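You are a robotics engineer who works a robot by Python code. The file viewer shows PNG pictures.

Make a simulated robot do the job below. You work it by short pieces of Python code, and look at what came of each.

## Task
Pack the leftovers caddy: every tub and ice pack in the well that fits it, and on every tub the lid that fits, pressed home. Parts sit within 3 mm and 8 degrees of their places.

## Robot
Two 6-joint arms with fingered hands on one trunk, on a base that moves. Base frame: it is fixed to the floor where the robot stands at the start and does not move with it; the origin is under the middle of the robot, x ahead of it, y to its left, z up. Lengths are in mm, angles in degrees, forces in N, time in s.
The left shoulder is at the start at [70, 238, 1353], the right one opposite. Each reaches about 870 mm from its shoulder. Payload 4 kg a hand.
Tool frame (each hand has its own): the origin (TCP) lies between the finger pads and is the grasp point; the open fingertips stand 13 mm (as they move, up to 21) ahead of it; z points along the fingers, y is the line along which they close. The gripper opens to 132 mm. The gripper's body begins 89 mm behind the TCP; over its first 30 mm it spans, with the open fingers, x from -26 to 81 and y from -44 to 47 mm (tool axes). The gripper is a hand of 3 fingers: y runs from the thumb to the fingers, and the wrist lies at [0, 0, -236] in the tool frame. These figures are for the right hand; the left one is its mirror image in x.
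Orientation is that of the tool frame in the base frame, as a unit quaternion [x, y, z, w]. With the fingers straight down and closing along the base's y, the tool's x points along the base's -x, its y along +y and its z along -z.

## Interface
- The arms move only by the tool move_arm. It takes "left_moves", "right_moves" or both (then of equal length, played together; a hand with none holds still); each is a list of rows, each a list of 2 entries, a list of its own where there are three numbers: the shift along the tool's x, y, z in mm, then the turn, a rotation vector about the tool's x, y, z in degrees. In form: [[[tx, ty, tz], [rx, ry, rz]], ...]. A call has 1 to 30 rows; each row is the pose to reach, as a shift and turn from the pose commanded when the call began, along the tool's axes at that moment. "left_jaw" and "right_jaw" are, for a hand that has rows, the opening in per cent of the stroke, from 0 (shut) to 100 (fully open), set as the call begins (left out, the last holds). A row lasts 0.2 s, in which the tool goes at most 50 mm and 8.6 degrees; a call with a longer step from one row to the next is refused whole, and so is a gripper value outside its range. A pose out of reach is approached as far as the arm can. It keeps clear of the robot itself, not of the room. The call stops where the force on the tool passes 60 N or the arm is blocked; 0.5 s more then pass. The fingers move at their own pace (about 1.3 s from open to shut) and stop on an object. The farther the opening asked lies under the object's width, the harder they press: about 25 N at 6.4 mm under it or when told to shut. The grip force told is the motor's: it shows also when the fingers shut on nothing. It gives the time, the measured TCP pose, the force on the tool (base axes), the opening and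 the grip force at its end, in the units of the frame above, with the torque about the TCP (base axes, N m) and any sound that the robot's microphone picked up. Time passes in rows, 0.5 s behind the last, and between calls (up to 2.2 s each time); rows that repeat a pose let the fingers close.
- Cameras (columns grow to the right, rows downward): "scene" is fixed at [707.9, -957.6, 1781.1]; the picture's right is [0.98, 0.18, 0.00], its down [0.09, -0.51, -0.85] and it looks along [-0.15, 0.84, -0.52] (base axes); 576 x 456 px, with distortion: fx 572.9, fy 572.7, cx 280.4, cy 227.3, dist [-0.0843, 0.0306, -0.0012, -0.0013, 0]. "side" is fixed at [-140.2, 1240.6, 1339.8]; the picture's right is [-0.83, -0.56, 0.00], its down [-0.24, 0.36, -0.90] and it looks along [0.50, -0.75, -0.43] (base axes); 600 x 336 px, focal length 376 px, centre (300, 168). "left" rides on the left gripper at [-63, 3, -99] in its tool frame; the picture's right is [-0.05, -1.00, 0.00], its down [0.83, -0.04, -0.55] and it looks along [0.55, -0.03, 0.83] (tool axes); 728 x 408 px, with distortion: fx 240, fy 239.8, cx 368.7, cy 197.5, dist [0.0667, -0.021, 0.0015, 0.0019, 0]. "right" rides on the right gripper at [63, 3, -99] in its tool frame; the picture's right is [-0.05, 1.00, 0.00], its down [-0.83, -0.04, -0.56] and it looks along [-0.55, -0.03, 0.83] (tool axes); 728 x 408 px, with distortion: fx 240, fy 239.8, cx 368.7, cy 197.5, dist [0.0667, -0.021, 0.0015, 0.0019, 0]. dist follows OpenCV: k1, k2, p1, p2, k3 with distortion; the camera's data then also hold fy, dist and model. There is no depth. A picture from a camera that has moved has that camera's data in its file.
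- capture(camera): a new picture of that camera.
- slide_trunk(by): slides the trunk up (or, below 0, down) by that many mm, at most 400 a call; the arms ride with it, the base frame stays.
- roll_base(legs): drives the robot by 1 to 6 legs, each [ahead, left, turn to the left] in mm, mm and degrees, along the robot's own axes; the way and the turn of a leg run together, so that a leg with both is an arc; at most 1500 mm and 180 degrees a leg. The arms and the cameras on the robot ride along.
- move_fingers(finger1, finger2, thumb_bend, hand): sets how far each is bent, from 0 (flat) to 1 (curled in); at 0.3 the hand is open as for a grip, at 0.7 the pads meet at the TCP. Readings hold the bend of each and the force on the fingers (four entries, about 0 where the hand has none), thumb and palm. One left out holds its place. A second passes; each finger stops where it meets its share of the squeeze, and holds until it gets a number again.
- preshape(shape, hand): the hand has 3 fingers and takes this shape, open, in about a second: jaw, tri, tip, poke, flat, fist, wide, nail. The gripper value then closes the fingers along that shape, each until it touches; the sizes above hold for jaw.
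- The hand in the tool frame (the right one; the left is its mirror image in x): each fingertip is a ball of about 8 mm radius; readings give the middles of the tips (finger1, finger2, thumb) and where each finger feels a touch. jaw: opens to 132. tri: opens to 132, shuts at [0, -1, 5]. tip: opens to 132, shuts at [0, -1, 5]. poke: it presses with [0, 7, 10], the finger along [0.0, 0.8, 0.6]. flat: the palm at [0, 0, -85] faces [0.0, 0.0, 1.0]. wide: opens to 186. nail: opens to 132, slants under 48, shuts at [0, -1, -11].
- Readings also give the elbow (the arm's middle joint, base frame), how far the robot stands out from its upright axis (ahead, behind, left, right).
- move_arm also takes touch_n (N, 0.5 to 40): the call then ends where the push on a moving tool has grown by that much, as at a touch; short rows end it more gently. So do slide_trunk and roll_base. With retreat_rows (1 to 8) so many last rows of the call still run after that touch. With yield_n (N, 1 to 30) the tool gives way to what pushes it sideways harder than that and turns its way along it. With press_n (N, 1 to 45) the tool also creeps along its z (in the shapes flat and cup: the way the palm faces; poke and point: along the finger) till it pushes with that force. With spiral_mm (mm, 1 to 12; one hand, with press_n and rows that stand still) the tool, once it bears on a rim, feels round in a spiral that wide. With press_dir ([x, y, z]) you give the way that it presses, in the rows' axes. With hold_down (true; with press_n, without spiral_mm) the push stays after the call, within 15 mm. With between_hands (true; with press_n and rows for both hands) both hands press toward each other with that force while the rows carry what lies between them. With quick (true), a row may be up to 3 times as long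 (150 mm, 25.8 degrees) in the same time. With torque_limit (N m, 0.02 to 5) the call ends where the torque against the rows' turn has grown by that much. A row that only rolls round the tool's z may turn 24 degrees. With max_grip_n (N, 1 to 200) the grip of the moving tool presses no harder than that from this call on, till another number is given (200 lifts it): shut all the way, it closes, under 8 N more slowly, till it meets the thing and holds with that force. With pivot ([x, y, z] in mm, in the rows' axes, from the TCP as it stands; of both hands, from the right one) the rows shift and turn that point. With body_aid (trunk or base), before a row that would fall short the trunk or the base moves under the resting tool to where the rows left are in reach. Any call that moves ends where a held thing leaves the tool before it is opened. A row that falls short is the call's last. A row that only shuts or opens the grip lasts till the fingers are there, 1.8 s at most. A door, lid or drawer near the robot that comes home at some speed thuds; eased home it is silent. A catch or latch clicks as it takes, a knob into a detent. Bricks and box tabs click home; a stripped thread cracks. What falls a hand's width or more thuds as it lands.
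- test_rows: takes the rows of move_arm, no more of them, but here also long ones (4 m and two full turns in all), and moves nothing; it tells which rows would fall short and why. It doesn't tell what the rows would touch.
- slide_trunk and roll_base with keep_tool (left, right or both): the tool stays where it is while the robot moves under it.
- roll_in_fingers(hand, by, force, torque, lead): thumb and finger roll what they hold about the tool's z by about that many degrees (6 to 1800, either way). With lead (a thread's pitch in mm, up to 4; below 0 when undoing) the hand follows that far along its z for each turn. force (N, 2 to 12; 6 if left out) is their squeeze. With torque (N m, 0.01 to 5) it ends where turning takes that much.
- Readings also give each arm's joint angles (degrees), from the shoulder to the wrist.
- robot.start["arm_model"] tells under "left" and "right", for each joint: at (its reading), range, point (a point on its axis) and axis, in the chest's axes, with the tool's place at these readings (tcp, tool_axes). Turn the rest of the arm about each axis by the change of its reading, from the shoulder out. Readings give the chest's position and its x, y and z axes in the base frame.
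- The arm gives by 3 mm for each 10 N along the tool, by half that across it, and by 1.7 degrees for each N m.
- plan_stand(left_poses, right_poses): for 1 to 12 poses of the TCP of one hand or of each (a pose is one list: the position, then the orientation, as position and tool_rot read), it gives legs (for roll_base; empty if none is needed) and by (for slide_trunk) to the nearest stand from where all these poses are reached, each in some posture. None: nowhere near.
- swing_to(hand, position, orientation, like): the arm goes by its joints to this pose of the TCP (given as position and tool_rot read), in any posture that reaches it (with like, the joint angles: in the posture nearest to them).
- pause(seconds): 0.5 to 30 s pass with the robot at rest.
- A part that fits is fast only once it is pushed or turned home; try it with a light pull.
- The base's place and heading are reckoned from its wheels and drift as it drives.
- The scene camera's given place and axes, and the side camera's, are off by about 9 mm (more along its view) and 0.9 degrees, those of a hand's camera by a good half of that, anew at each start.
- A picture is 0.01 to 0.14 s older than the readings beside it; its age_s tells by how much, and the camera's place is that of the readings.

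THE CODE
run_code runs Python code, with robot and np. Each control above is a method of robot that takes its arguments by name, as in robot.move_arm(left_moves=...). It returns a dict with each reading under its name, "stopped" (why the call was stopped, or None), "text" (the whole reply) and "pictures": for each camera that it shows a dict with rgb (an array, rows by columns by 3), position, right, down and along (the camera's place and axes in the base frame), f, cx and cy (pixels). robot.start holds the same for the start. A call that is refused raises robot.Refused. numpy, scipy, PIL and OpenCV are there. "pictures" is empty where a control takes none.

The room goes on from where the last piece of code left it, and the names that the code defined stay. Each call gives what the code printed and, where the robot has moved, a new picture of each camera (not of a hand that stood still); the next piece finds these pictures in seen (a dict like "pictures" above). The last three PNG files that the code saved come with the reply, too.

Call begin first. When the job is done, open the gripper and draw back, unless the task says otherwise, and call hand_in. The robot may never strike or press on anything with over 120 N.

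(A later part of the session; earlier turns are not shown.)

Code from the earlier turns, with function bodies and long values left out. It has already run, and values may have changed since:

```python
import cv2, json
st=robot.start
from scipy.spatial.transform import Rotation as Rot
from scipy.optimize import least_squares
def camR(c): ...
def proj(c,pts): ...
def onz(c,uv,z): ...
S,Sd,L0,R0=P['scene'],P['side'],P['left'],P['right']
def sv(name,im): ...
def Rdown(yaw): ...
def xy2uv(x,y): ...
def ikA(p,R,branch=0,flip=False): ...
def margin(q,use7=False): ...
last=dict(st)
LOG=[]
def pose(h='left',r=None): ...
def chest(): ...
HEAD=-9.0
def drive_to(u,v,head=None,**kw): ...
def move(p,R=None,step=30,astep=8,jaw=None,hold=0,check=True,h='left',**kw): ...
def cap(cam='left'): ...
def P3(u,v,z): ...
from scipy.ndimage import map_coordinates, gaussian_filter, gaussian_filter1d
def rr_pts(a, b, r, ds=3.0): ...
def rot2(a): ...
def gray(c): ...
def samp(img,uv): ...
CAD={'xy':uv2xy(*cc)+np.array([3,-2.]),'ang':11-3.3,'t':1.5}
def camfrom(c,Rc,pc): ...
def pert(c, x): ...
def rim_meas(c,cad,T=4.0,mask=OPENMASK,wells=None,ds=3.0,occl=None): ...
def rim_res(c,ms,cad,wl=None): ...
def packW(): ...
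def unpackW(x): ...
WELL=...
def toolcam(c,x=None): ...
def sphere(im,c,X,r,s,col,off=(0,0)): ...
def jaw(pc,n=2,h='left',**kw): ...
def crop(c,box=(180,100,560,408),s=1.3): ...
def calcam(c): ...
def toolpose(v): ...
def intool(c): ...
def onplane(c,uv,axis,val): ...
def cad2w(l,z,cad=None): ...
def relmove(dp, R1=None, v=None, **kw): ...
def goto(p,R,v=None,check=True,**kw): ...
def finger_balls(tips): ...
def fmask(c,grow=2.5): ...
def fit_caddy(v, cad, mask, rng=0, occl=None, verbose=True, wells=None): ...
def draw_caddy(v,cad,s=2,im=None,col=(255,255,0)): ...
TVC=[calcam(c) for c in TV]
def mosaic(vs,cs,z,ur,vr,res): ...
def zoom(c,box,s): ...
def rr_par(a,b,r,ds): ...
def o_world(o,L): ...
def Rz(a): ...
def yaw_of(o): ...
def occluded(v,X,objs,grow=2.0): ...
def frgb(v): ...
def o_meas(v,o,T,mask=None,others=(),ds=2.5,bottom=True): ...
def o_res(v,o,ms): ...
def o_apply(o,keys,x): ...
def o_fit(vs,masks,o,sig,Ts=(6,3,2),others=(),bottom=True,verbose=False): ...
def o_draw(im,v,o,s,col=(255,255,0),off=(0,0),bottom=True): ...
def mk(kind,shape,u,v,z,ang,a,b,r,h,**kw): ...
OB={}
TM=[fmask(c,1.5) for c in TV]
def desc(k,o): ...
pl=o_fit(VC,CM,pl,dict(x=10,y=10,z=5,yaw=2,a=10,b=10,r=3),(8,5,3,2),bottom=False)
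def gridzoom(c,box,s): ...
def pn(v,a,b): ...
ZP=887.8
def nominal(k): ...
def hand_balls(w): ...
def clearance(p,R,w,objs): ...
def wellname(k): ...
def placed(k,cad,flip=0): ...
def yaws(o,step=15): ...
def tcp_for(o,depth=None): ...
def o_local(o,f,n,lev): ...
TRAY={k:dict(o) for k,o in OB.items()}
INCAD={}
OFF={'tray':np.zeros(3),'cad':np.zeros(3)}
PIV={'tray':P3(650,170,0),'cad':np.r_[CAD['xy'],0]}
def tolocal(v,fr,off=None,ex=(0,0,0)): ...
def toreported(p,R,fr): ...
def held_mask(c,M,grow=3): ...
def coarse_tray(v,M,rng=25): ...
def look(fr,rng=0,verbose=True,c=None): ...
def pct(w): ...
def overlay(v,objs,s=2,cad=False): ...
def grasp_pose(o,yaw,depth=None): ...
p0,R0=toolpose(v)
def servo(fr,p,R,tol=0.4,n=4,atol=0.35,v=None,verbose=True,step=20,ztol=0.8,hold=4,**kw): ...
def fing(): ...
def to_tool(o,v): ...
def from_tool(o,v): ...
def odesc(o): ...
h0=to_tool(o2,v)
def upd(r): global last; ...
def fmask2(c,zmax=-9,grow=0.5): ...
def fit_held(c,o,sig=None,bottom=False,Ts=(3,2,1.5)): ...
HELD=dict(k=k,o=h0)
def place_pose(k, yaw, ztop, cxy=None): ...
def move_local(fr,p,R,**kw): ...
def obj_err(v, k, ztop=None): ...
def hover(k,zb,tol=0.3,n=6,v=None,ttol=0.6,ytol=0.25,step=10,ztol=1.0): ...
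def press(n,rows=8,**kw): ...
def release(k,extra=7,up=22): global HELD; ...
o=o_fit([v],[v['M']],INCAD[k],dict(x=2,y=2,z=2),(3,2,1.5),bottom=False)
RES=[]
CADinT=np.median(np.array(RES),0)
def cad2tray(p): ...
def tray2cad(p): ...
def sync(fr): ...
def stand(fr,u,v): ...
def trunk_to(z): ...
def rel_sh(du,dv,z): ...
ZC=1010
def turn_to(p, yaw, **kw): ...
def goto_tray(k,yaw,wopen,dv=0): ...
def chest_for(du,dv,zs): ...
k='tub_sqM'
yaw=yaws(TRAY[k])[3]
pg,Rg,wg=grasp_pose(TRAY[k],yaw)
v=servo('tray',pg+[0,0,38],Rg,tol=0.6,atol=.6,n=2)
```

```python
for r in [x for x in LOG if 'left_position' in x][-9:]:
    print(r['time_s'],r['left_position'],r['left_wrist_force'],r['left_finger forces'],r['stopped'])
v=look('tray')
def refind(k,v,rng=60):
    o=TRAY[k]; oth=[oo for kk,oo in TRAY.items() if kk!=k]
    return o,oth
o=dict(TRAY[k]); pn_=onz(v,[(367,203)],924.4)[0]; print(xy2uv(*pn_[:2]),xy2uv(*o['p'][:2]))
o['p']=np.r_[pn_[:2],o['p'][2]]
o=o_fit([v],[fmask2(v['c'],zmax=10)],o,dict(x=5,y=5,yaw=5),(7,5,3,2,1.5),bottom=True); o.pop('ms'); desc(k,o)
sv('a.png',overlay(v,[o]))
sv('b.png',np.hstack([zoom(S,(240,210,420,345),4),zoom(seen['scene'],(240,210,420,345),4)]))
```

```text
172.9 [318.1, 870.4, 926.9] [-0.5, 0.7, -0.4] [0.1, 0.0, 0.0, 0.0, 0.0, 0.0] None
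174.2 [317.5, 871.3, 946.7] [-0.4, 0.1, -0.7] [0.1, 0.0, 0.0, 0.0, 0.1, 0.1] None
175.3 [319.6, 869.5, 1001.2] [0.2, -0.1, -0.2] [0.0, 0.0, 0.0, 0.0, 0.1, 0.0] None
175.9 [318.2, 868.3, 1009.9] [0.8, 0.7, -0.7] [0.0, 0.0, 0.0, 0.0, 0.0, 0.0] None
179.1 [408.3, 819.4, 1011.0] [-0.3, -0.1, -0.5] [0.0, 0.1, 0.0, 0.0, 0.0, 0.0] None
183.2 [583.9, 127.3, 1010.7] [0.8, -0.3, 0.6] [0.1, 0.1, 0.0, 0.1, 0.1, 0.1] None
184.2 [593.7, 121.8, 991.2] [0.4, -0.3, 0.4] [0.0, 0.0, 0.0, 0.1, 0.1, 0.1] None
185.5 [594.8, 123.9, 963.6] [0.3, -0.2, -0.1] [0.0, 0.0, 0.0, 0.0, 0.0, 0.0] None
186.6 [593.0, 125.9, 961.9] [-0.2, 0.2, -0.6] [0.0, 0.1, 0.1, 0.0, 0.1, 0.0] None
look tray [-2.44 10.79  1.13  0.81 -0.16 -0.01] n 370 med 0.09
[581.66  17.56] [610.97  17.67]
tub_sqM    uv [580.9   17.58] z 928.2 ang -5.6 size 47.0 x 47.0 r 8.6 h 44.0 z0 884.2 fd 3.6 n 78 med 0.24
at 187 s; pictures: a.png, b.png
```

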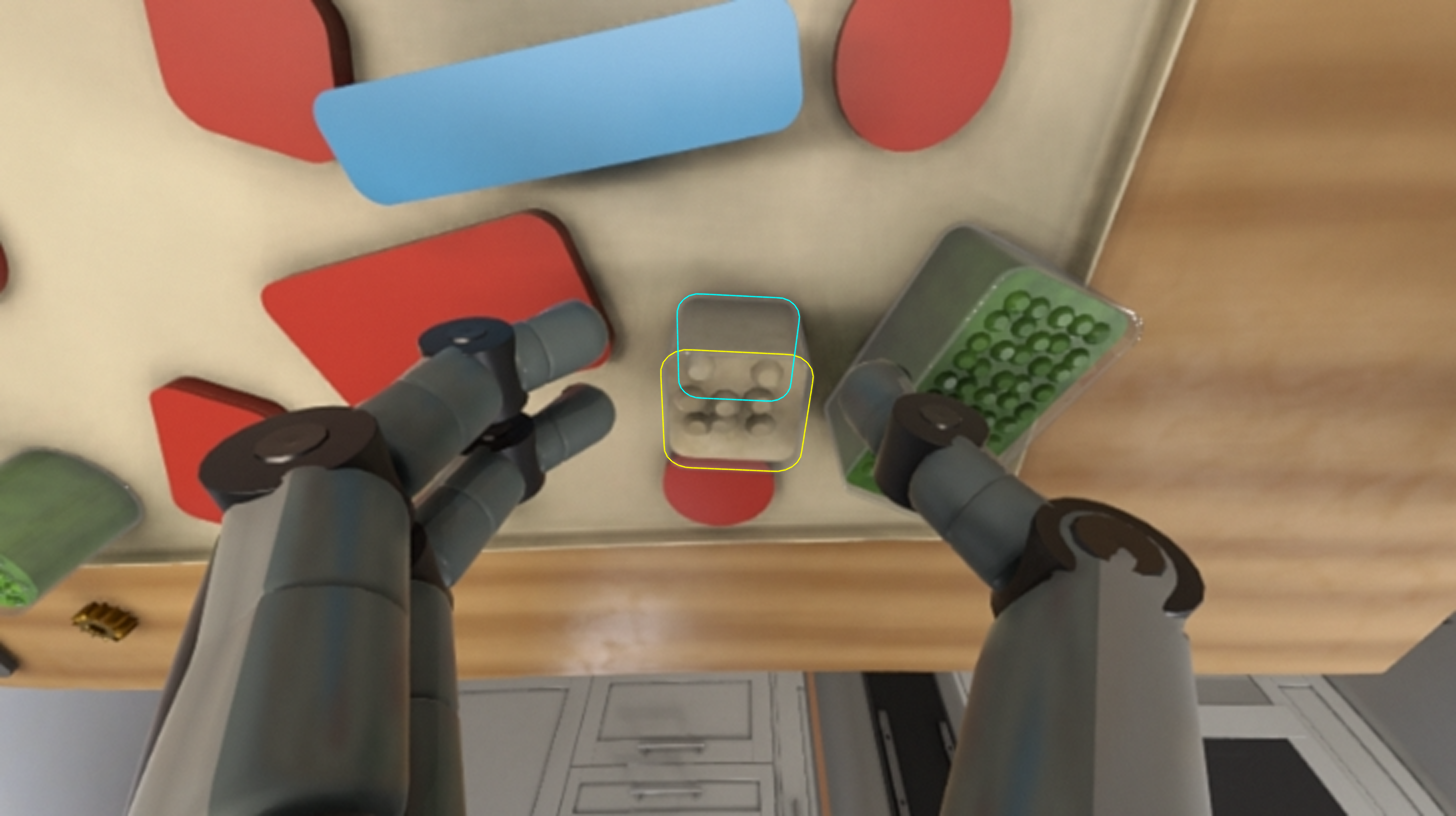

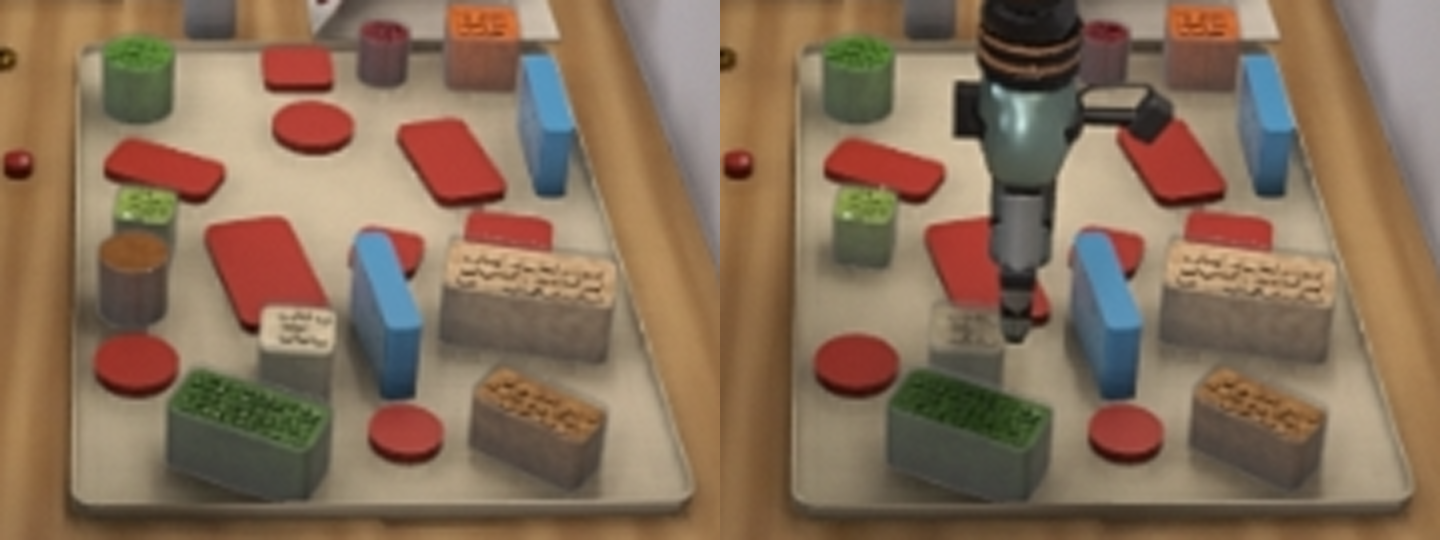

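```python
TRAY[k]=o
def options(k,objs,o=None,extra=8,step=30):
    o=o or objs[k]; oth={kk:oo for kk,oo in objs.items() if kk!=k}
    out=[]
    for y in yaws(o,step):
        p,R,w=grasp_pose(o,y); out.append((round(y,1),)+clearance(p,R,w+extra,oth))
    return out
print(options(k,TRAY))
def verify(v,k,objs,verbose=True):
    # refit one part; returns the refit and whether it is where the model has it
    o=objs[k]; oth=[oo for kk,oo in objs.items() if kk!=k]; M=fmask2(v['c'],zmax=10,grow=1)
    o2=o_fit([v],[M],o,dict(x=2,y=2,yaw=2),(4,2,1.5),oth,bottom=o['kind']!='tub')
    if o2 is None: return o,False
    ms=o2.pop('ms')[0][1]; res=np.abs(o_res(v,o2,ms)/ms['w']); f,n=rr_par(o['a'],o['b'],o['r'],2.5)
    frac=((res<0.8)&(ms['lev']>0)).sum()/len(f); d=o2['p']-o['p']
    if verbose: print('  verify',k,'shift',d[:2],'turn %.2f'%(yaw_of(o2)-yaw_of(o)),'inlier frac %.2f'%frac)
    return o2,(frac>0.45 and np.linalg.norm(d)<2.5)
verify(v,k,TRAY)[1], verify(v,k,OB)[1]
```

```text
[(np.float64(-264.6), 18.5, 'lid_rndM'), (np.float64(-174.6), -5.9, 'tub_rectM'), (np.float64(-84.6), 18.2, 'lid_rndM'), (np.float64(5.4), -0.7, 'tub_rectM')]
  verify tub_sqM shift [-0.02  0.  ] turn -0.09 inlier frac 0.68
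  verify tub_sqM shift [-1.22  0.55] turn 13.43 inlier frac 0.19
at 187 s; pictures: none, as the robot has not moved
```

```python
def approach(k,yaw,extra=9,dz=38,depth=None):
    pg,Rg,wg=grasp_pose(TRAY[k],yaw,depth)
    v=servo('tray',pg+[0,0,dz],Rg,tol=0.7,atol=.6,n=2,ztol=2,hold=2)
    o2,ok=verify(v,k,TRAY)
    if not ok:
        sv('a.png',overlay(v,TRAY.values())); raise Exception('part not where expected')
    return v
def grip(k,yaw,v,depth=None,force=15,lift=True):
    global HELD
    o=TRAY[k]; pg,Rg,wg=grasp_pose(o,yaw,depth)
    r=relmove(pg-toolpose(v)[0],None,v,step=5,touch_n=4,hold=3)
    if r['stopped']: fing(); raise Exception('touched on the way down')
    v=look('tray',verbose=False); e=pg-toolpose(v)[0]; print('  at grasp err',e)
    o2,ok=verify(v,k,TRAY)
    if not ok:
        sv('a.png',overlay(v,TRAY.values())); raise Exception('part not where expected')
    if np.abs(e[:2]).max()>0.8 or abs(e[2])>1.2: relmove(e*.8,None,v,hold=4)
    jaw(pct(wg-12),5,max_grip_n=force); fing()
    TRAY.pop(k); HELD=dict(k=k,o=to_tool(o,v),w=wg)
    v=look('tray',verbose=False)
    o2=o_fit([v],[fmask2(v['c'])],o,dict(x=3,y=3,yaw=3),(4,2,1.5),bottom=o['kind']!='tub'); o2.pop('ms')
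    h0=to_tool(o2,v); HELD['o']=h0; print('  moved',o2['p']-o['p'],'held',odesc(h0))
    HELD['base']=fit_held(v['c'],h0); HELD['h0']=h0; print('  free fit',odesc(HELD['base']))
    if lift:
        relmove([0,0,10],None,v,step=4); relmove([0,0,ZC-pose()[0][2]],step=25,hold=1); fing(); check_held()
def check_held(c=None,update=True):
    c=c or cap(); b=HELD['base']; h=fit_held(c,dict(HELD['h0'],p=HELD['o']['p'],R=HELD['o']['R']))
    dp=h['p']-b['p']; dr=Rot.from_matrix(h['R']@b['R'].T).as_rotvec(degrees=True)
    print('  in-hand change',dp,dr,'n',h['n'],'med %.2f'%h['med']); return dp,dr,h
yaw=-84.6
relmove([0,0,25],None,v)
pg,Rg,wg=grasp_pose(TRAY[k],yaw); pr,_=toreported(np.r_[pg[:2],990],Rg,'tray'); turn_to(pr,yaw-OFF['tray'][2],hold=2)
v=approach(k,yaw); grip(k,yaw,v)
```

```text
servo err [ -1.57   2.92 -28.17] [-0.25  0.21 -0.08] n 1160 med 0.07
  servo err [-0.29  0.43 -1.57] [ 0.19  0.12 -0.14] n 1077 med 0.08
  verify tub_sqM shift [ 0.01 -0.12] turn 0.07 inlier frac 0.99
  at grasp err [ 1.64 -1.26  0.19]
  verify tub_sqM shift [ 0.04 -0.16] turn 0.04 inlier frac 0.85
  w 43.8 gf 14.8 ff [6.5, 6.5, 0.0, 0.0, 13.2, 0.0] touch [[-11.1, 23.4, 5.0], [12.5, 24.4, 4.6], [0.1, -22.9, 4.0]] F [0.4, -0.6, -0.5] tips [[-11.3, 28.6, 5.0], [12.0, 29.8, 5.1], [1.3, -30.6, 3.9]]
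  moved [ 0.27 -0.05  0.  ] held p [-0.24  0.   -6.18]  tilt(x,y) [-0.22  0.17] yaw 90.20 n 67 med 0.12
  free fit p [-0.16 -0.05 -6.06]  tilt(x,y) [-0.01 -0.22] yaw 90.27 n 68 med 0.12
  w 43.8 gf 15.2 ff [6.6, 6.6, 0.1, 0.0, 13.2, 0.0] touch [[-10.7, 23.1, 5.0], [11.8, 24.6, 5.1], [0.1, -22.8, 4.1]] F [0.0, 0.5, -1.4] tips [[-11.3, 28.6, 5.0], [12.0, 29.8, 5.1], [1.3, -30.6, 3.9]]
  in-hand change [ 0.03  0.04 -0.02] [ 0.29 -0.12 -0.03] n 66 med 0.08
at 201 s; pictures: scene, left, side
```

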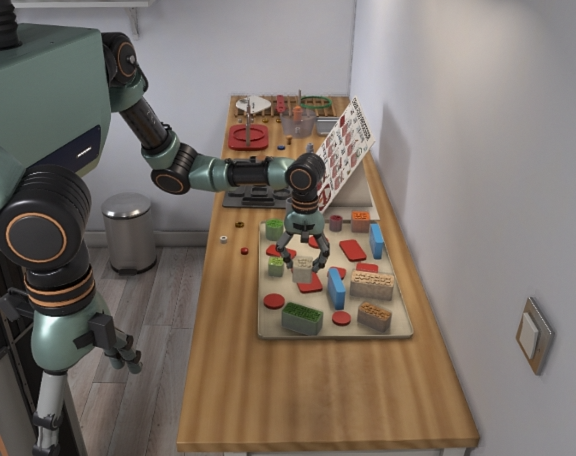

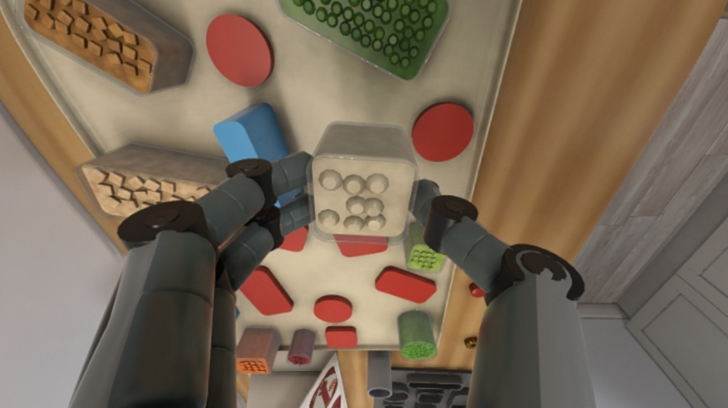

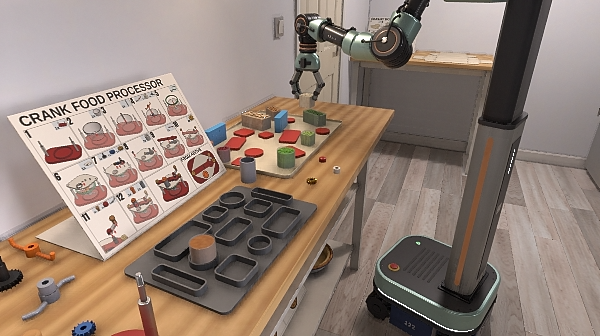

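```python
def goto_caddy(k,yaw,du=390,dv=10):
    if last['chest position'][2]<1475:
        trunk_to(1486)
    turn_to(rel_sh(du,dv,ZC),yaw-OFF['tray'][2])
    sync('tray'); u,v=xy2uv(*cad2w(WELL[wellname(k)]['c'],0)[:2]); stand('cad',u-du,v-dv)
    c=cap(); check_held(c); v=look('cad',rng=18,c=c)
    if v['nfit']<120 or v['med']>0.25:
        sv('a.png',overlay(v,INCAD.values(),cad=True)); raise Exception('poor caddy fit')
    return v
def insert(k,v,fn=5,tries=6):
    for i in range(tries):
        e,z,a,bot=obj_err(v,k)
        p0,R0=toolpose(v); d=np.zeros(3)
        if z>899.3 and i>0: d[:2]=e*1.0
        elif z<=899.3: d[:2]=e*0.3
        rows=[[(R0.T@d*min(1,(j+1)/3)).tolist(),[0,0,0]] for j in range(10)]
        r=upd(robot.move_arm(left_moves=rows,press_n=fn))
        v=look('cad',verbose=False); e,z2,a,bot=obj_err(v,k)
        print('  insert',i,'err',e,'zb %.2f'%z2,a,'F',r.get('left_mean force'),r['left_wrist_force'],'T',r['left_ft_torque'])
        if r['stopped']: raise Exception('stopped')
        if z2<888.6 and (abs(z2-z)<0.6 or r['left_wrist_force'][2]>fn*0.6): return v,True
    return v,False
def over_well(k,yaw,v):
    h=HELD['o']; ph,Rh=place_pose(k,yaw,901.7+2.5+h['h'])
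    oth={kk:oo for kk,oo in INCAD.items()}
    pe,_=place_pose(k,yaw,ZP+h['h']); print('  clearance',clearance(pe,Rh,HELD['w']+6,oth))
    zs=max([oo['p'][2] for oo in INCAD.values()]+[905])+8
    goto(np.r_[ph[:2],toolpose(v)[0][2]],Rh,v,check=False,hold=2)
    v=hover(k,zs,tol=0.8,n=2,ztol=3)
    return hover(k,904.2,v=v,step=6)
yaw=CAD['ang']-90
v=goto_caddy(k,yaw); v=over_well(k,yaw,v); v,ok=insert(k,v); print(ok); check_held(v['c'])
sv('a.png',overlay(v,[from_tool(HELD['o'],v)],cad=True))
```

```text
in-hand change [ 0.06 -0.   -0.06] [ 0.27 -0.12 -0.12] n 67 med 0.09
look cad [-21.83   9.61   1.82  -1.15   0.02   0.  ] n 563 med 0.11
  clearance (99, None)
  hover err [-1.2   2.21] zb 972.84 [0.   0.04 0.11] n 519 med 0.13
  hover err [ 1.09 -1.09] zb 940.92 [0.09 0.04 0.1 ] n 584 med 0.14
  hover err [ 0.87 -0.36] zb 940.76 [0.08 0.01 0.1 ] n 591 med 0.13
  hover err [ 0.87 -0.36] zb 940.76 [0.08 0.01 0.1 ] n 591 med 0.13
  hover err [-1.9  0.1] zb 903.14 [0.02 0.04 0.12] n 601 med 0.13
  hover err [ 0.24 -0.11] zb 904.08 [0.05 0.05 0.12] n 592 med 0.13
  insert 0 err [ 0.51 -0.12] zb 887.64 [0.02 0.11 0.13] F [0.12, 0.08, -0.27] [0.0, 0.1, 2.4] T [-0.01, 0.04, 0.02]
  insert 1 err [ 0.44 -0.01] zb 887.63 [0.01 0.09 0.14] F [-0.35, 0.97, 3.77] [0.1, 1.1, 3.9] T [0.01, 0.04, -0.01]
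True
  in-hand change [ 0.04  0.02 -0.38] [ 0.33  0.19 -0.08] n 67 med 0.10
at 218 s; pictures: scene, right, left, side, a.png
```

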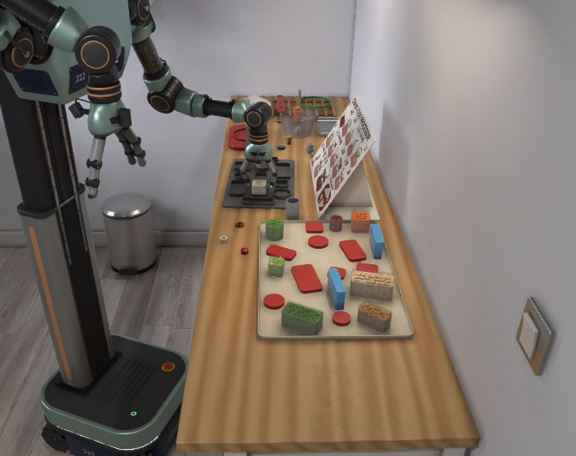

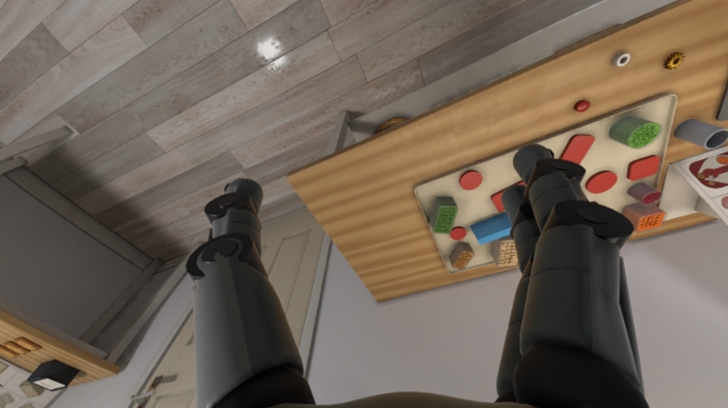

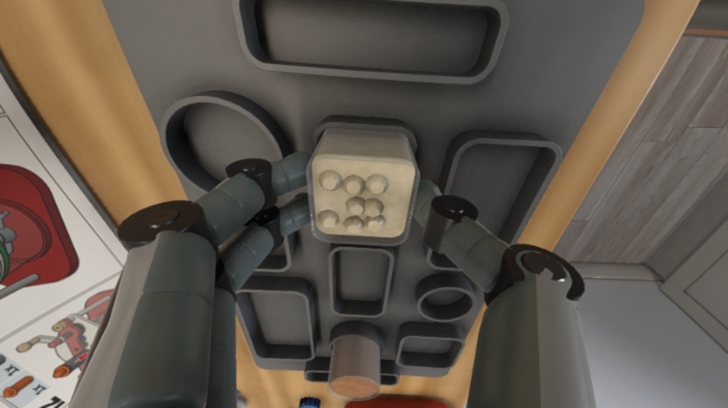

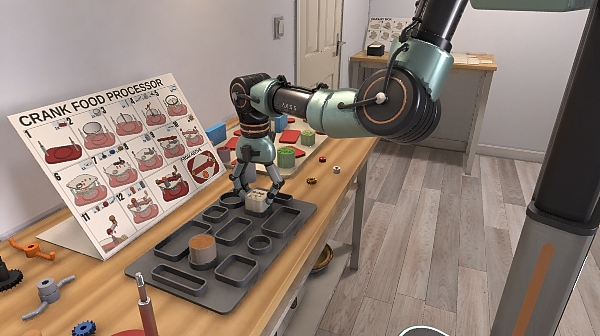

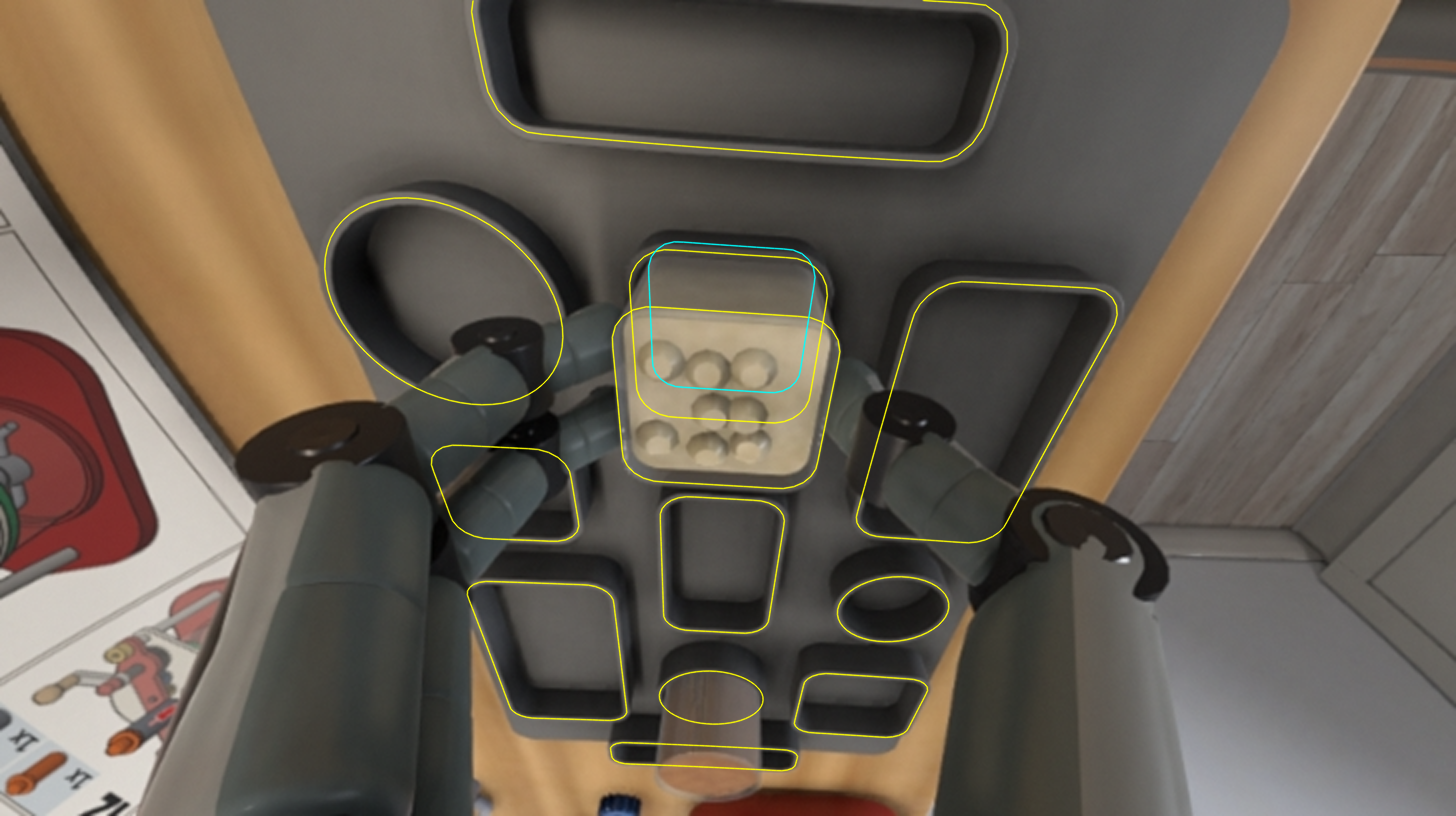

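```python
PLATE={kk:vv for kk,vv in pl.items() if kk!='ms'}
def look(fr,rng=0,verbose=True,c=None):
    c=c or cap(); v0=calcam(c); frgb(v0); gray(v0); M=held_mask(c,fmask(c,1.5))
    objs=TRAY if fr=='tray' else INCAD
    occl=(lambda v,X:occluded(v,X,list(objs.values()),3.5)) if objs else None
    if fr=='cad' and objs:
        def occl(v,X):
            # rims are hidden by whatever stands in the wells
            oc=np.zeros(len(X),bool)
            for o in objs.values():
                oo=dict(o,h=min(o['h'],o['p'][2]-905)); oc|=occluded(v,X,[oo],2.5)
            return oc
    if rng:
        v=tolocal(v0,fr)
        if fr=='tray': b=coarse_tray(v,M,rng); OFF[fr][:2]+=b[1:3]
        else: b=coarse_cad(v,M,rng); OFF[fr][2]+=b[3]; OFF[fr][:2]=rot2(b[3])@OFF[fr][:2]+np.array(b[1:3])
    x0=np.r_[OFF[fr],0,0,0]; x=x0.copy()
    for T in ((5,3.5,2,1.5) if rng else (4,2,1.5)):
        v=tolocal(v0,fr,x[:3],x[3:])
        MS=[(o,o_meas(v,o,T,M,[oo for kk,oo in objs.items() if kk!=k],bottom=(o['kind']!='tub' and fr=='tray'))) for k,o in objs.items() if fr=='tray' or o.get('use')]
        if fr=='cad': MS.append((PLATE,o_meas(v,PLATE,T,M,list(objs.values())+RIMS,ds=4,bottom=False)))
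        MS=[a for a in MS if a[1]]
        ms=rim_meas(v,CAD,min(T,3.5),M,occl=occl) if fr=='cad' else None
        def f(x):
            v=tolocal(v0,fr,x[:3],x[3:])
            res=[o_res(v,o,m_)*(0.35 if o['kind']=='tub' else 0.5 if o is PLATE else 1) for o,m_ in MS]
            if ms is not None and len(ms[0]): res.append(rim_res(v,ms,CAD))
            return np.concatenate(res+[(x[:2]-x0[:2])/20,[(x[2]-x0[2])/(1.0 if rng else 0.25),(x[3]-0.7)/0.8],x[4:]/0.07])
        r=least_squares(f,x,loss='soft_l1' if T>2 else 'cauchy',f_scale=.4); x=r.x
    OFF[fr]=x[:3].copy(); v=tolocal(v0,fr,x[:3],x[3:]); v['M']=M; v['c']=c; v['nfit']=len(r.fun)-6; v['med']=float(np.median(np.abs(r.fun)))
    if verbose: print('look',fr,x,'n',v['nfit'],'med %.2f'%v['med'])
    return v
RIMS=[dict(p=cad2w(w['c'],901.7),R=Rz(CAD['ang']),a=w['a']+1.5,b=w['b']+1.5,r=w['r']+1.5,h=14.) for w in WELL.values()]
def coarse_cad(v,M,rng):
    # match the grey plate against the wood around it, plus the rims
    I=frgb(v); wood=np.clip(((I[...,0]-I[...,2])/(I[...,0]+10)-0.25)*8,-1,1); wood[M>0]=0
    g=gray(v); PP=[];SS=[]
    for gq,sg in ((-2.5,-1),(2.5,1),(-6,-.5),(6,.5)):
        p,n=rr_pts(PLATE['a']+gq,PLATE['b']+gq,PLATE['r']+gq,6); X=o_world(PLATE,np.c_[p,np.zeros(len(p))])
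        q=(X-v['position'])@camR(v).T; ok=(q[:,2]>20)&((q[:,0]**2+q[:,1]**2)<2.5*q[:,2]**2)&~occluded(v,X,list(INCAD.values()),3)
        PP.append(X[ok]);SS.append(np.full(ok.sum(),sg))
    PP=np.vstack(PP);SS=np.concatenate(SS); best=(-1e9,)
    RP=[];RN=[]
    for kk,w in WELL.items():
        p,n=rr_pts(w['a'],w['b'],w['r'],6.); RP.append(np.c_[(p+w['c'])@rot2(CAD['ang']).T+CAD['xy'],np.full(len(p),901.7)]); RN.append(np.c_[n@rot2(CAD['ang']).T,np.zeros(len(p))])
    RP=np.vstack(RP);RN=np.vstack(RN); q=(RP-v['position'])@camR(v).T; uv=proj(v,RP)
    ok=(q[:,2]>20)&((q[:,0]**2+q[:,1]**2)<2.5*q[:,2]**2)&(uv[:,1]>5)&(uv[:,1]<400)&(samp(M,uv)<1)
    if INCAD: ok&=~occluded(v,RP,[dict(o,h=min(o['h'],o['p'][2]-905)) for o in INCAD.values()],2.5)
    RP=RP[ok];RN=RN[ok]; piv=PIV['cad']
    for da in (-1.2,0,1.2):
        Ri=Rz(-da)
        for dx in np.arange(-rng,rng+.1,1.5):
            for dy in np.arange(-rng,rng+.1,1.5):
                T=lambda X:(X-piv-[dx,dy,0])@Ri.T+piv
                uv=proj(v,np.vstack([T(PP),T(RP),T(RP+3*RN),T(RP-3*RN)])); n0=len(PP); n1=len(RP)
                s=(map_coordinates(wood,[uv[:n0,1],uv[:n0,0]],order=0,cval=0)*SS).sum()
                a=samp(g,uv[n0:]).reshape(3,n1); s+=np.clip(np.minimum(a[0]-a[1],a[0]-a[2]),0,12).sum()/12
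                if s>best[0]: best=(s,dx,dy,da)
    return best
def finish(k,extra=7):
    o=from_tool(HELD['o'],look('cad',verbose=False)); y=yaw_of(o)
    release(k,extra); o=placed(k,CAD); INCAD[k]=o
    relmove([0,0,35],step=25,hold=2)
    v=look('cad'); o2=o_fit([v],[fmask2(v['c'],10,1)],o,dict(x=1,y=1,z=1,yaw=1),(3,2,1.5),[oo for kk,oo in INCAD.items() if kk!=k],bottom=False); o2.pop('ms')
    print('  placed',k,'off',o2['p']-o['p'],'turn %.2f'%(yaw_of(o2)-yaw_of(o)),'n',o2['n'],'med %.2f'%o2['med'])
    o2['use']=True; INCAD[k]=o2; return v
def fetch(k,yaw,extra=9,dv=0,depth=None,force=15,go=True):
    pg,Rg,wg=grasp_pose(TRAY[k],yaw,depth); print('clear',clearance(pg,Rg,wg+extra,{kk:oo for kk,oo in TRAY.items() if kk!=k}))
    du=goto_tray(k,yaw-OFF['cad'][2],wg+extra,dv)
    if du>480:
        mg,cz=chest_for(du,dv,(pg[2]-5,ZC)); print('trunk',cz,mg)
        if cz<1480:
            d=1486-cz; move(rel_sh(480,dv,ZC+d*0.6)); trunk_to(cz+d*0.4); move(rel_sh(min(du,520),dv,ZC+d*0.4)); trunk_to(cz)
    move_local('tray',np.r_[pg[:2],ZC-12],Rg,hold=2)
    v=approach(k,yaw,depth=depth)
    if go: grip(k,yaw,v,depth,force)
    return v
v=finish(k)
INCAD['tub_rndM']['use']=True; INCAD['tub_rndM']['p']=INCAD['tub_rndM']['p']+[-0.5,-0.1,0.4]
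k='tub_rectS'; print(options(k,TRAY)); yaw=yaws(TRAY[k])[1]
v=fetch(k,yaw,depth=9,go=False); sv('a.png',overlay(v,TRAY.values()))
```

```text
look cad [-23.39  10.2    1.77   1.19   0.01   0.05] n 829 med 0.11
  placed tub_sqM off [-0.68  0.39  0.28] turn -0.16 n 67 med 0.11
[(np.float64(-206.9), 31.7, 'lid_rndS'), (np.float64(-26.9), 36.7, 'tub_rectL')]
clear (36.7, 'tub_rectL')
look tray [-7.65 21.07  2.05  1.12 -0.12 -0.02] n 711 med 0.08
trunk 1486 13.486
  servo err [  0.23  -1.41 -38.99] [-0.15  0.04  0.03] n 732 med 0.08
  servo err [-1.77  1.25  0.09] [0.3  0.   0.02] n 629 med 0.07
  servo err [-0.67  1.05  0.  ] [-0.18 -0.1   0.03] n 625 med 0.07
  verify tub_rectS shift [-1.24  0.57] turn -0.13 inlier frac 0.80
at 234 s; pictures: scene, right, left, side, a.png
```

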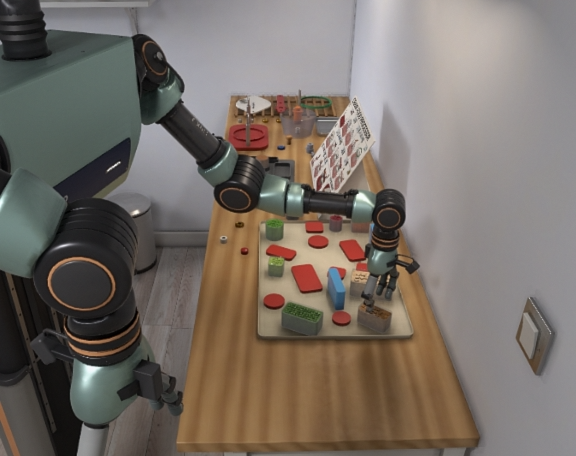

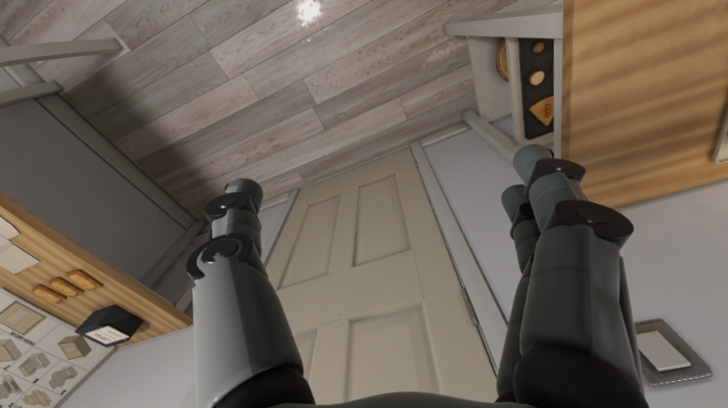

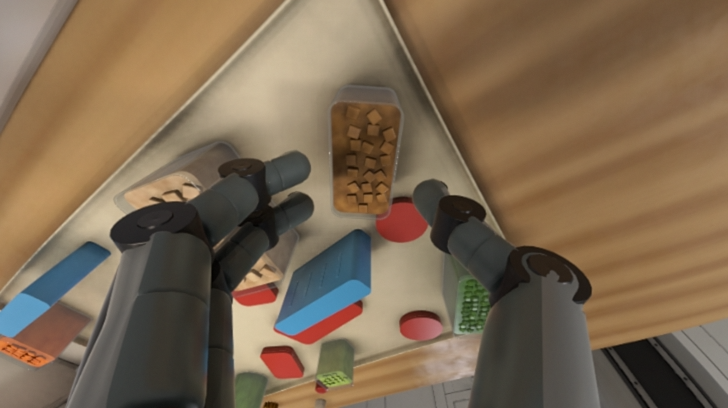

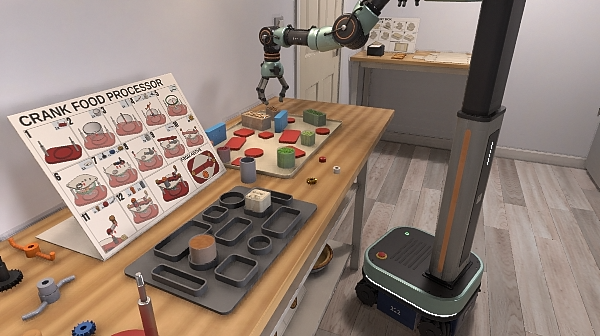

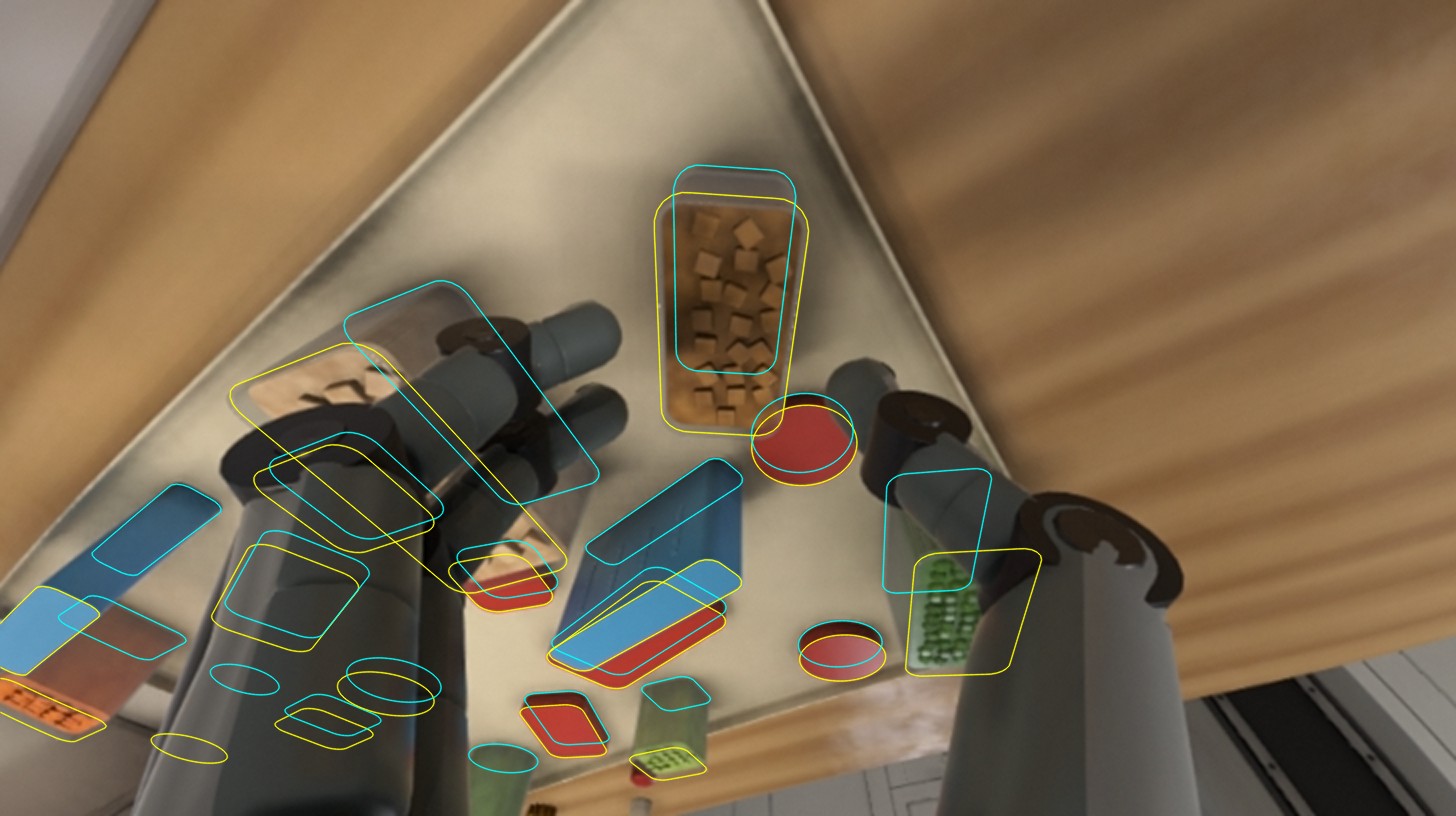

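```python
o=TRAY[k]; M=fmask2(v['c'],10,1); ims=[]
for lum,bot in ((0.2,False),(0.2,True),(0,False),(0,True)):
    o2=o_fit([v],[M],dict(o,lum=lum),dict(x=3,y=3,yaw=3,fd=1),(4,2,1.5),bottom=bot); ms=o2.pop('ms')[0][1]
    print(lum,bot,o['R'].T@(o2['p']-o['p']),'fd',round(o2['fd'],2),o2['n'],round(o2['med'],2))
    if bot:
        im=zoom(v,(315,70,420,230),5).copy(); o_draw(im,v,o2,5,off=(315,70))
        for e in ms['e']: cv2.circle(im,tuple(np.round((e-[315,70]+.5)*5-.5).astype(int)),1,(255,0,0),-1)
        ims.append(im)
sv('a.png',np.hstack([zoom(v,(315,70,420,230),5)]+ims))
```

```text
0.2 False [-1.88 -0.04  0.  ] fd 4.63 81 0.13
0.2 True [-2.02 -0.04  0.  ] fd 4.81 96 0.16
0 False [-1.16 -0.02  0.  ] fd 3.69 86 0.11
0 True [-1.13 -0.02  0.  ] fd 3.66 100 0.12
at 234 s; pictures: a.png
```

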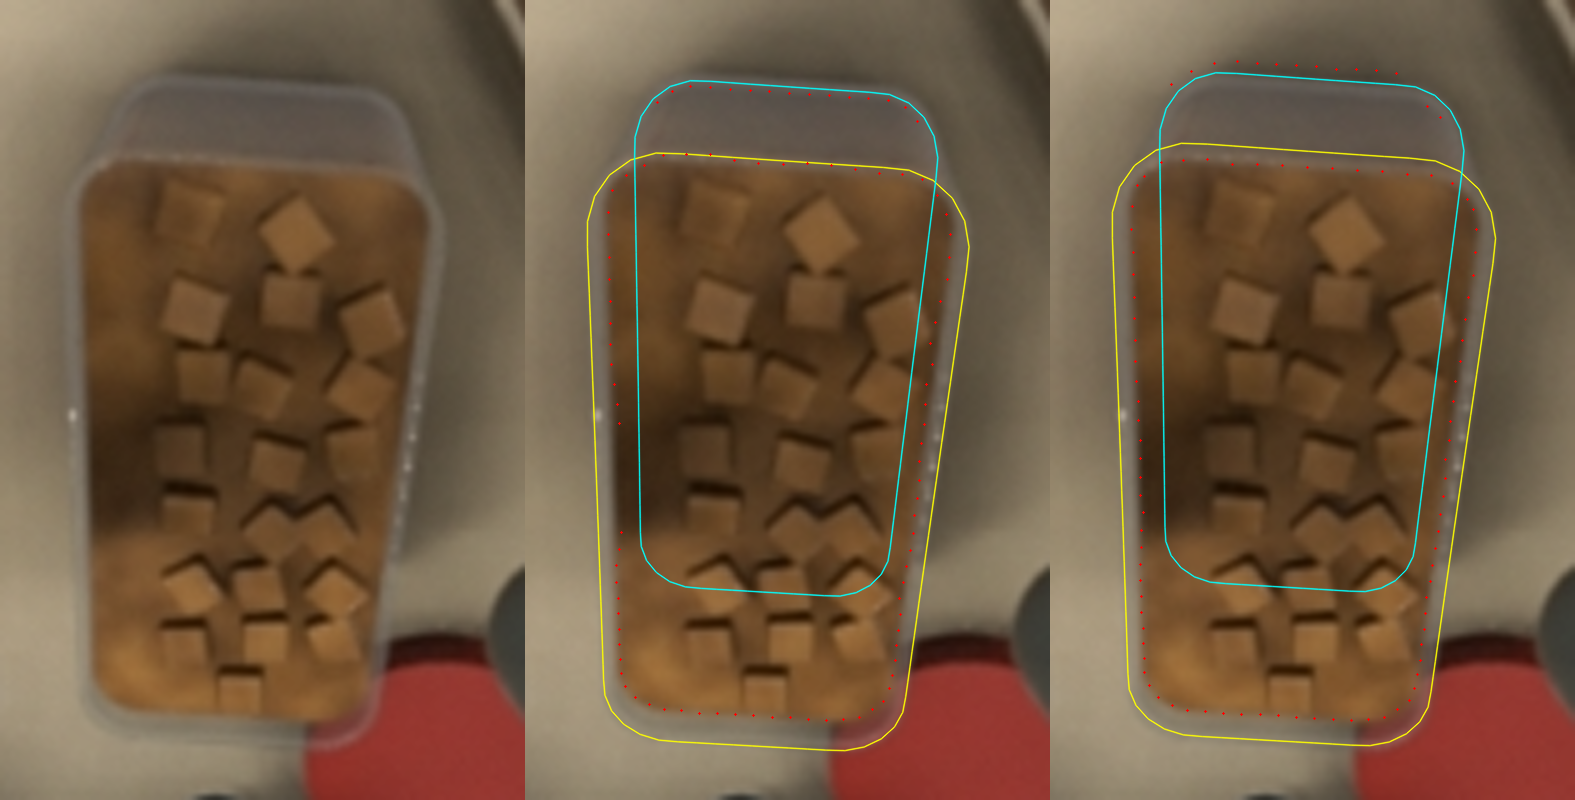

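```python
TRAY[k]=o2; OB[k]=dict(OB[k],lum=0,fd=o2['fd'])
v=approach(k,yaw,depth=9); grip(k,yaw,v,depth=9)
yaw=CAD['ang']-90
v=goto_caddy(k,yaw); v=over_well(k,yaw,v); v,ok=insert(k,v,tries=4); print(ok); check_held(v['c'])
sv('a.png',overlay(v,[from_tool(HELD['o'],v)],cad=True))
```

```text
servo err [-1.62  1.51  0.03] [-0.18 -0.1   0.03] n 649 med 0.06
  servo err [-0.4  -1.16 -1.14] [-0.02  0.2   0.03] n 656 med 0.07
  servo err [ 0.71 -0.2  -0.78] [-0.01  0.15  0.05] n 671 med 0.07
  verify tub_rectS shift [ 0.01 -0.02] turn 0.03 inlier frac 1.00
  at grasp err [-0.64 -0.59 -0.86]
  verify tub_rectS shift [-0.24  0.09] turn 0.17 inlier frac 0.95
  w 34.9 gf 14.6 ff [7.9, 6.8, 0.0, 0.1, 14.6, 0.0] touch [[-10.4, 20.5, 5.0], [12.3, 21.3, 5.3], [-0.3, -18.8, 4.1]] F [-0.6, 0.3, 0.1] tips [[-11.6, 25.4, 5.0], [11.5, 26.4, 5.5], [0.0, -26.5, 3.6]]
  moved [0.26 1.39 0.  ] held p [ 0.34  0.54 -3.34]  tilt(x,y) [-0.23  0.13] yaw -179.61 n 85 med 0.24
  free fit p [-0.1   0.58 -4.29]  tilt(x,y) [0.11 1.  ] yaw -179.53 n 85 med 0.10
  w 34.9 gf 15.0 ff [7.8, 6.8, 0.0, 0.0, 14.6, 0.0] touch [[-11.4, 19.4, 5.2], [11.7, 21.4, 4.8], [-0.5, -18.9, 4.2]] F [0.3, 0.2, -0.9] tips [[-11.6, 25.4, 5.0], [11.5, 26.4, 5.5], [0.0, -26.5, 3.6]]
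  in-hand change [-0.02 -0.05  0.12] [-0.48  0.07  0.11] n 85 med 0.11
  in-hand change [-0.3  -0.25 -0.33] [-0.62  0.18  0.06] n 86 med 0.10
look cad [-31.39   9.23   2.54   0.35   0.07   0.05] n 481 med 0.08
  clearance (56.1, 'tub_sqM')
  hover err [-0.57  1.79] zb 972.55 [-0.02  0.09  0.12] n 449 med 0.10
  hover err [ 0.92 -2.42] zb 940.25 [0.02 0.06 0.11] n 483 med 0.11
  hover err [-0.47  0.76] zb 940.64 [0.03 0.1  0.12] n 457 med 0.11
  hover err [-0.47  0.76] zb 940.64 [0.03 0.1  0.12] n 457 med 0.11
  hover err [-0.33  1.04] zb 904.32 [0.02 0.13 0.1 ] n 501 med 0.12
  hover err [-0.03  0.03] zb 903.86 [0.01 0.1  0.09] n 501 med 0.11
  insert 0 err [-0.38 -1.53] zb 897.14 [0.   0.12 0.09] F [0.16, 2.59, 1.63] [-0.2, 4.5, 3.6] T [-0.07, -0.02, -0.03]
  insert 1 err [-0.38 -1.52] zb 897.18 [-0.01  0.11  0.09] F [-0.41, 3.88, 3.75] [-1.1, 4.1, 3.7] T [-0.07, 0.03, -0.01]
  insert 2 err [-0.33 -1.12] zb 897.64 [-0.06  0.16  0.09] F [0.94, 5.01, 4.13] [1.5, 5.7, 4.4] T [-0.03, -0.01, -0.01]
  insert 3 err [-0.32 -1.13] zb 897.63 [-0.06  0.18  0.1 ] F [0.92, 5.24, 4.03] [1.1, 4.6, 4.1] T [-0.06, 0.02, -0.05]
False
  in-hand change [ 0.58 -0.42 -0.83] [-0.66 -2.68  0.06] n 86 med 0.11
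at 267 s; pictures: scene, right, left, side, a.png
```

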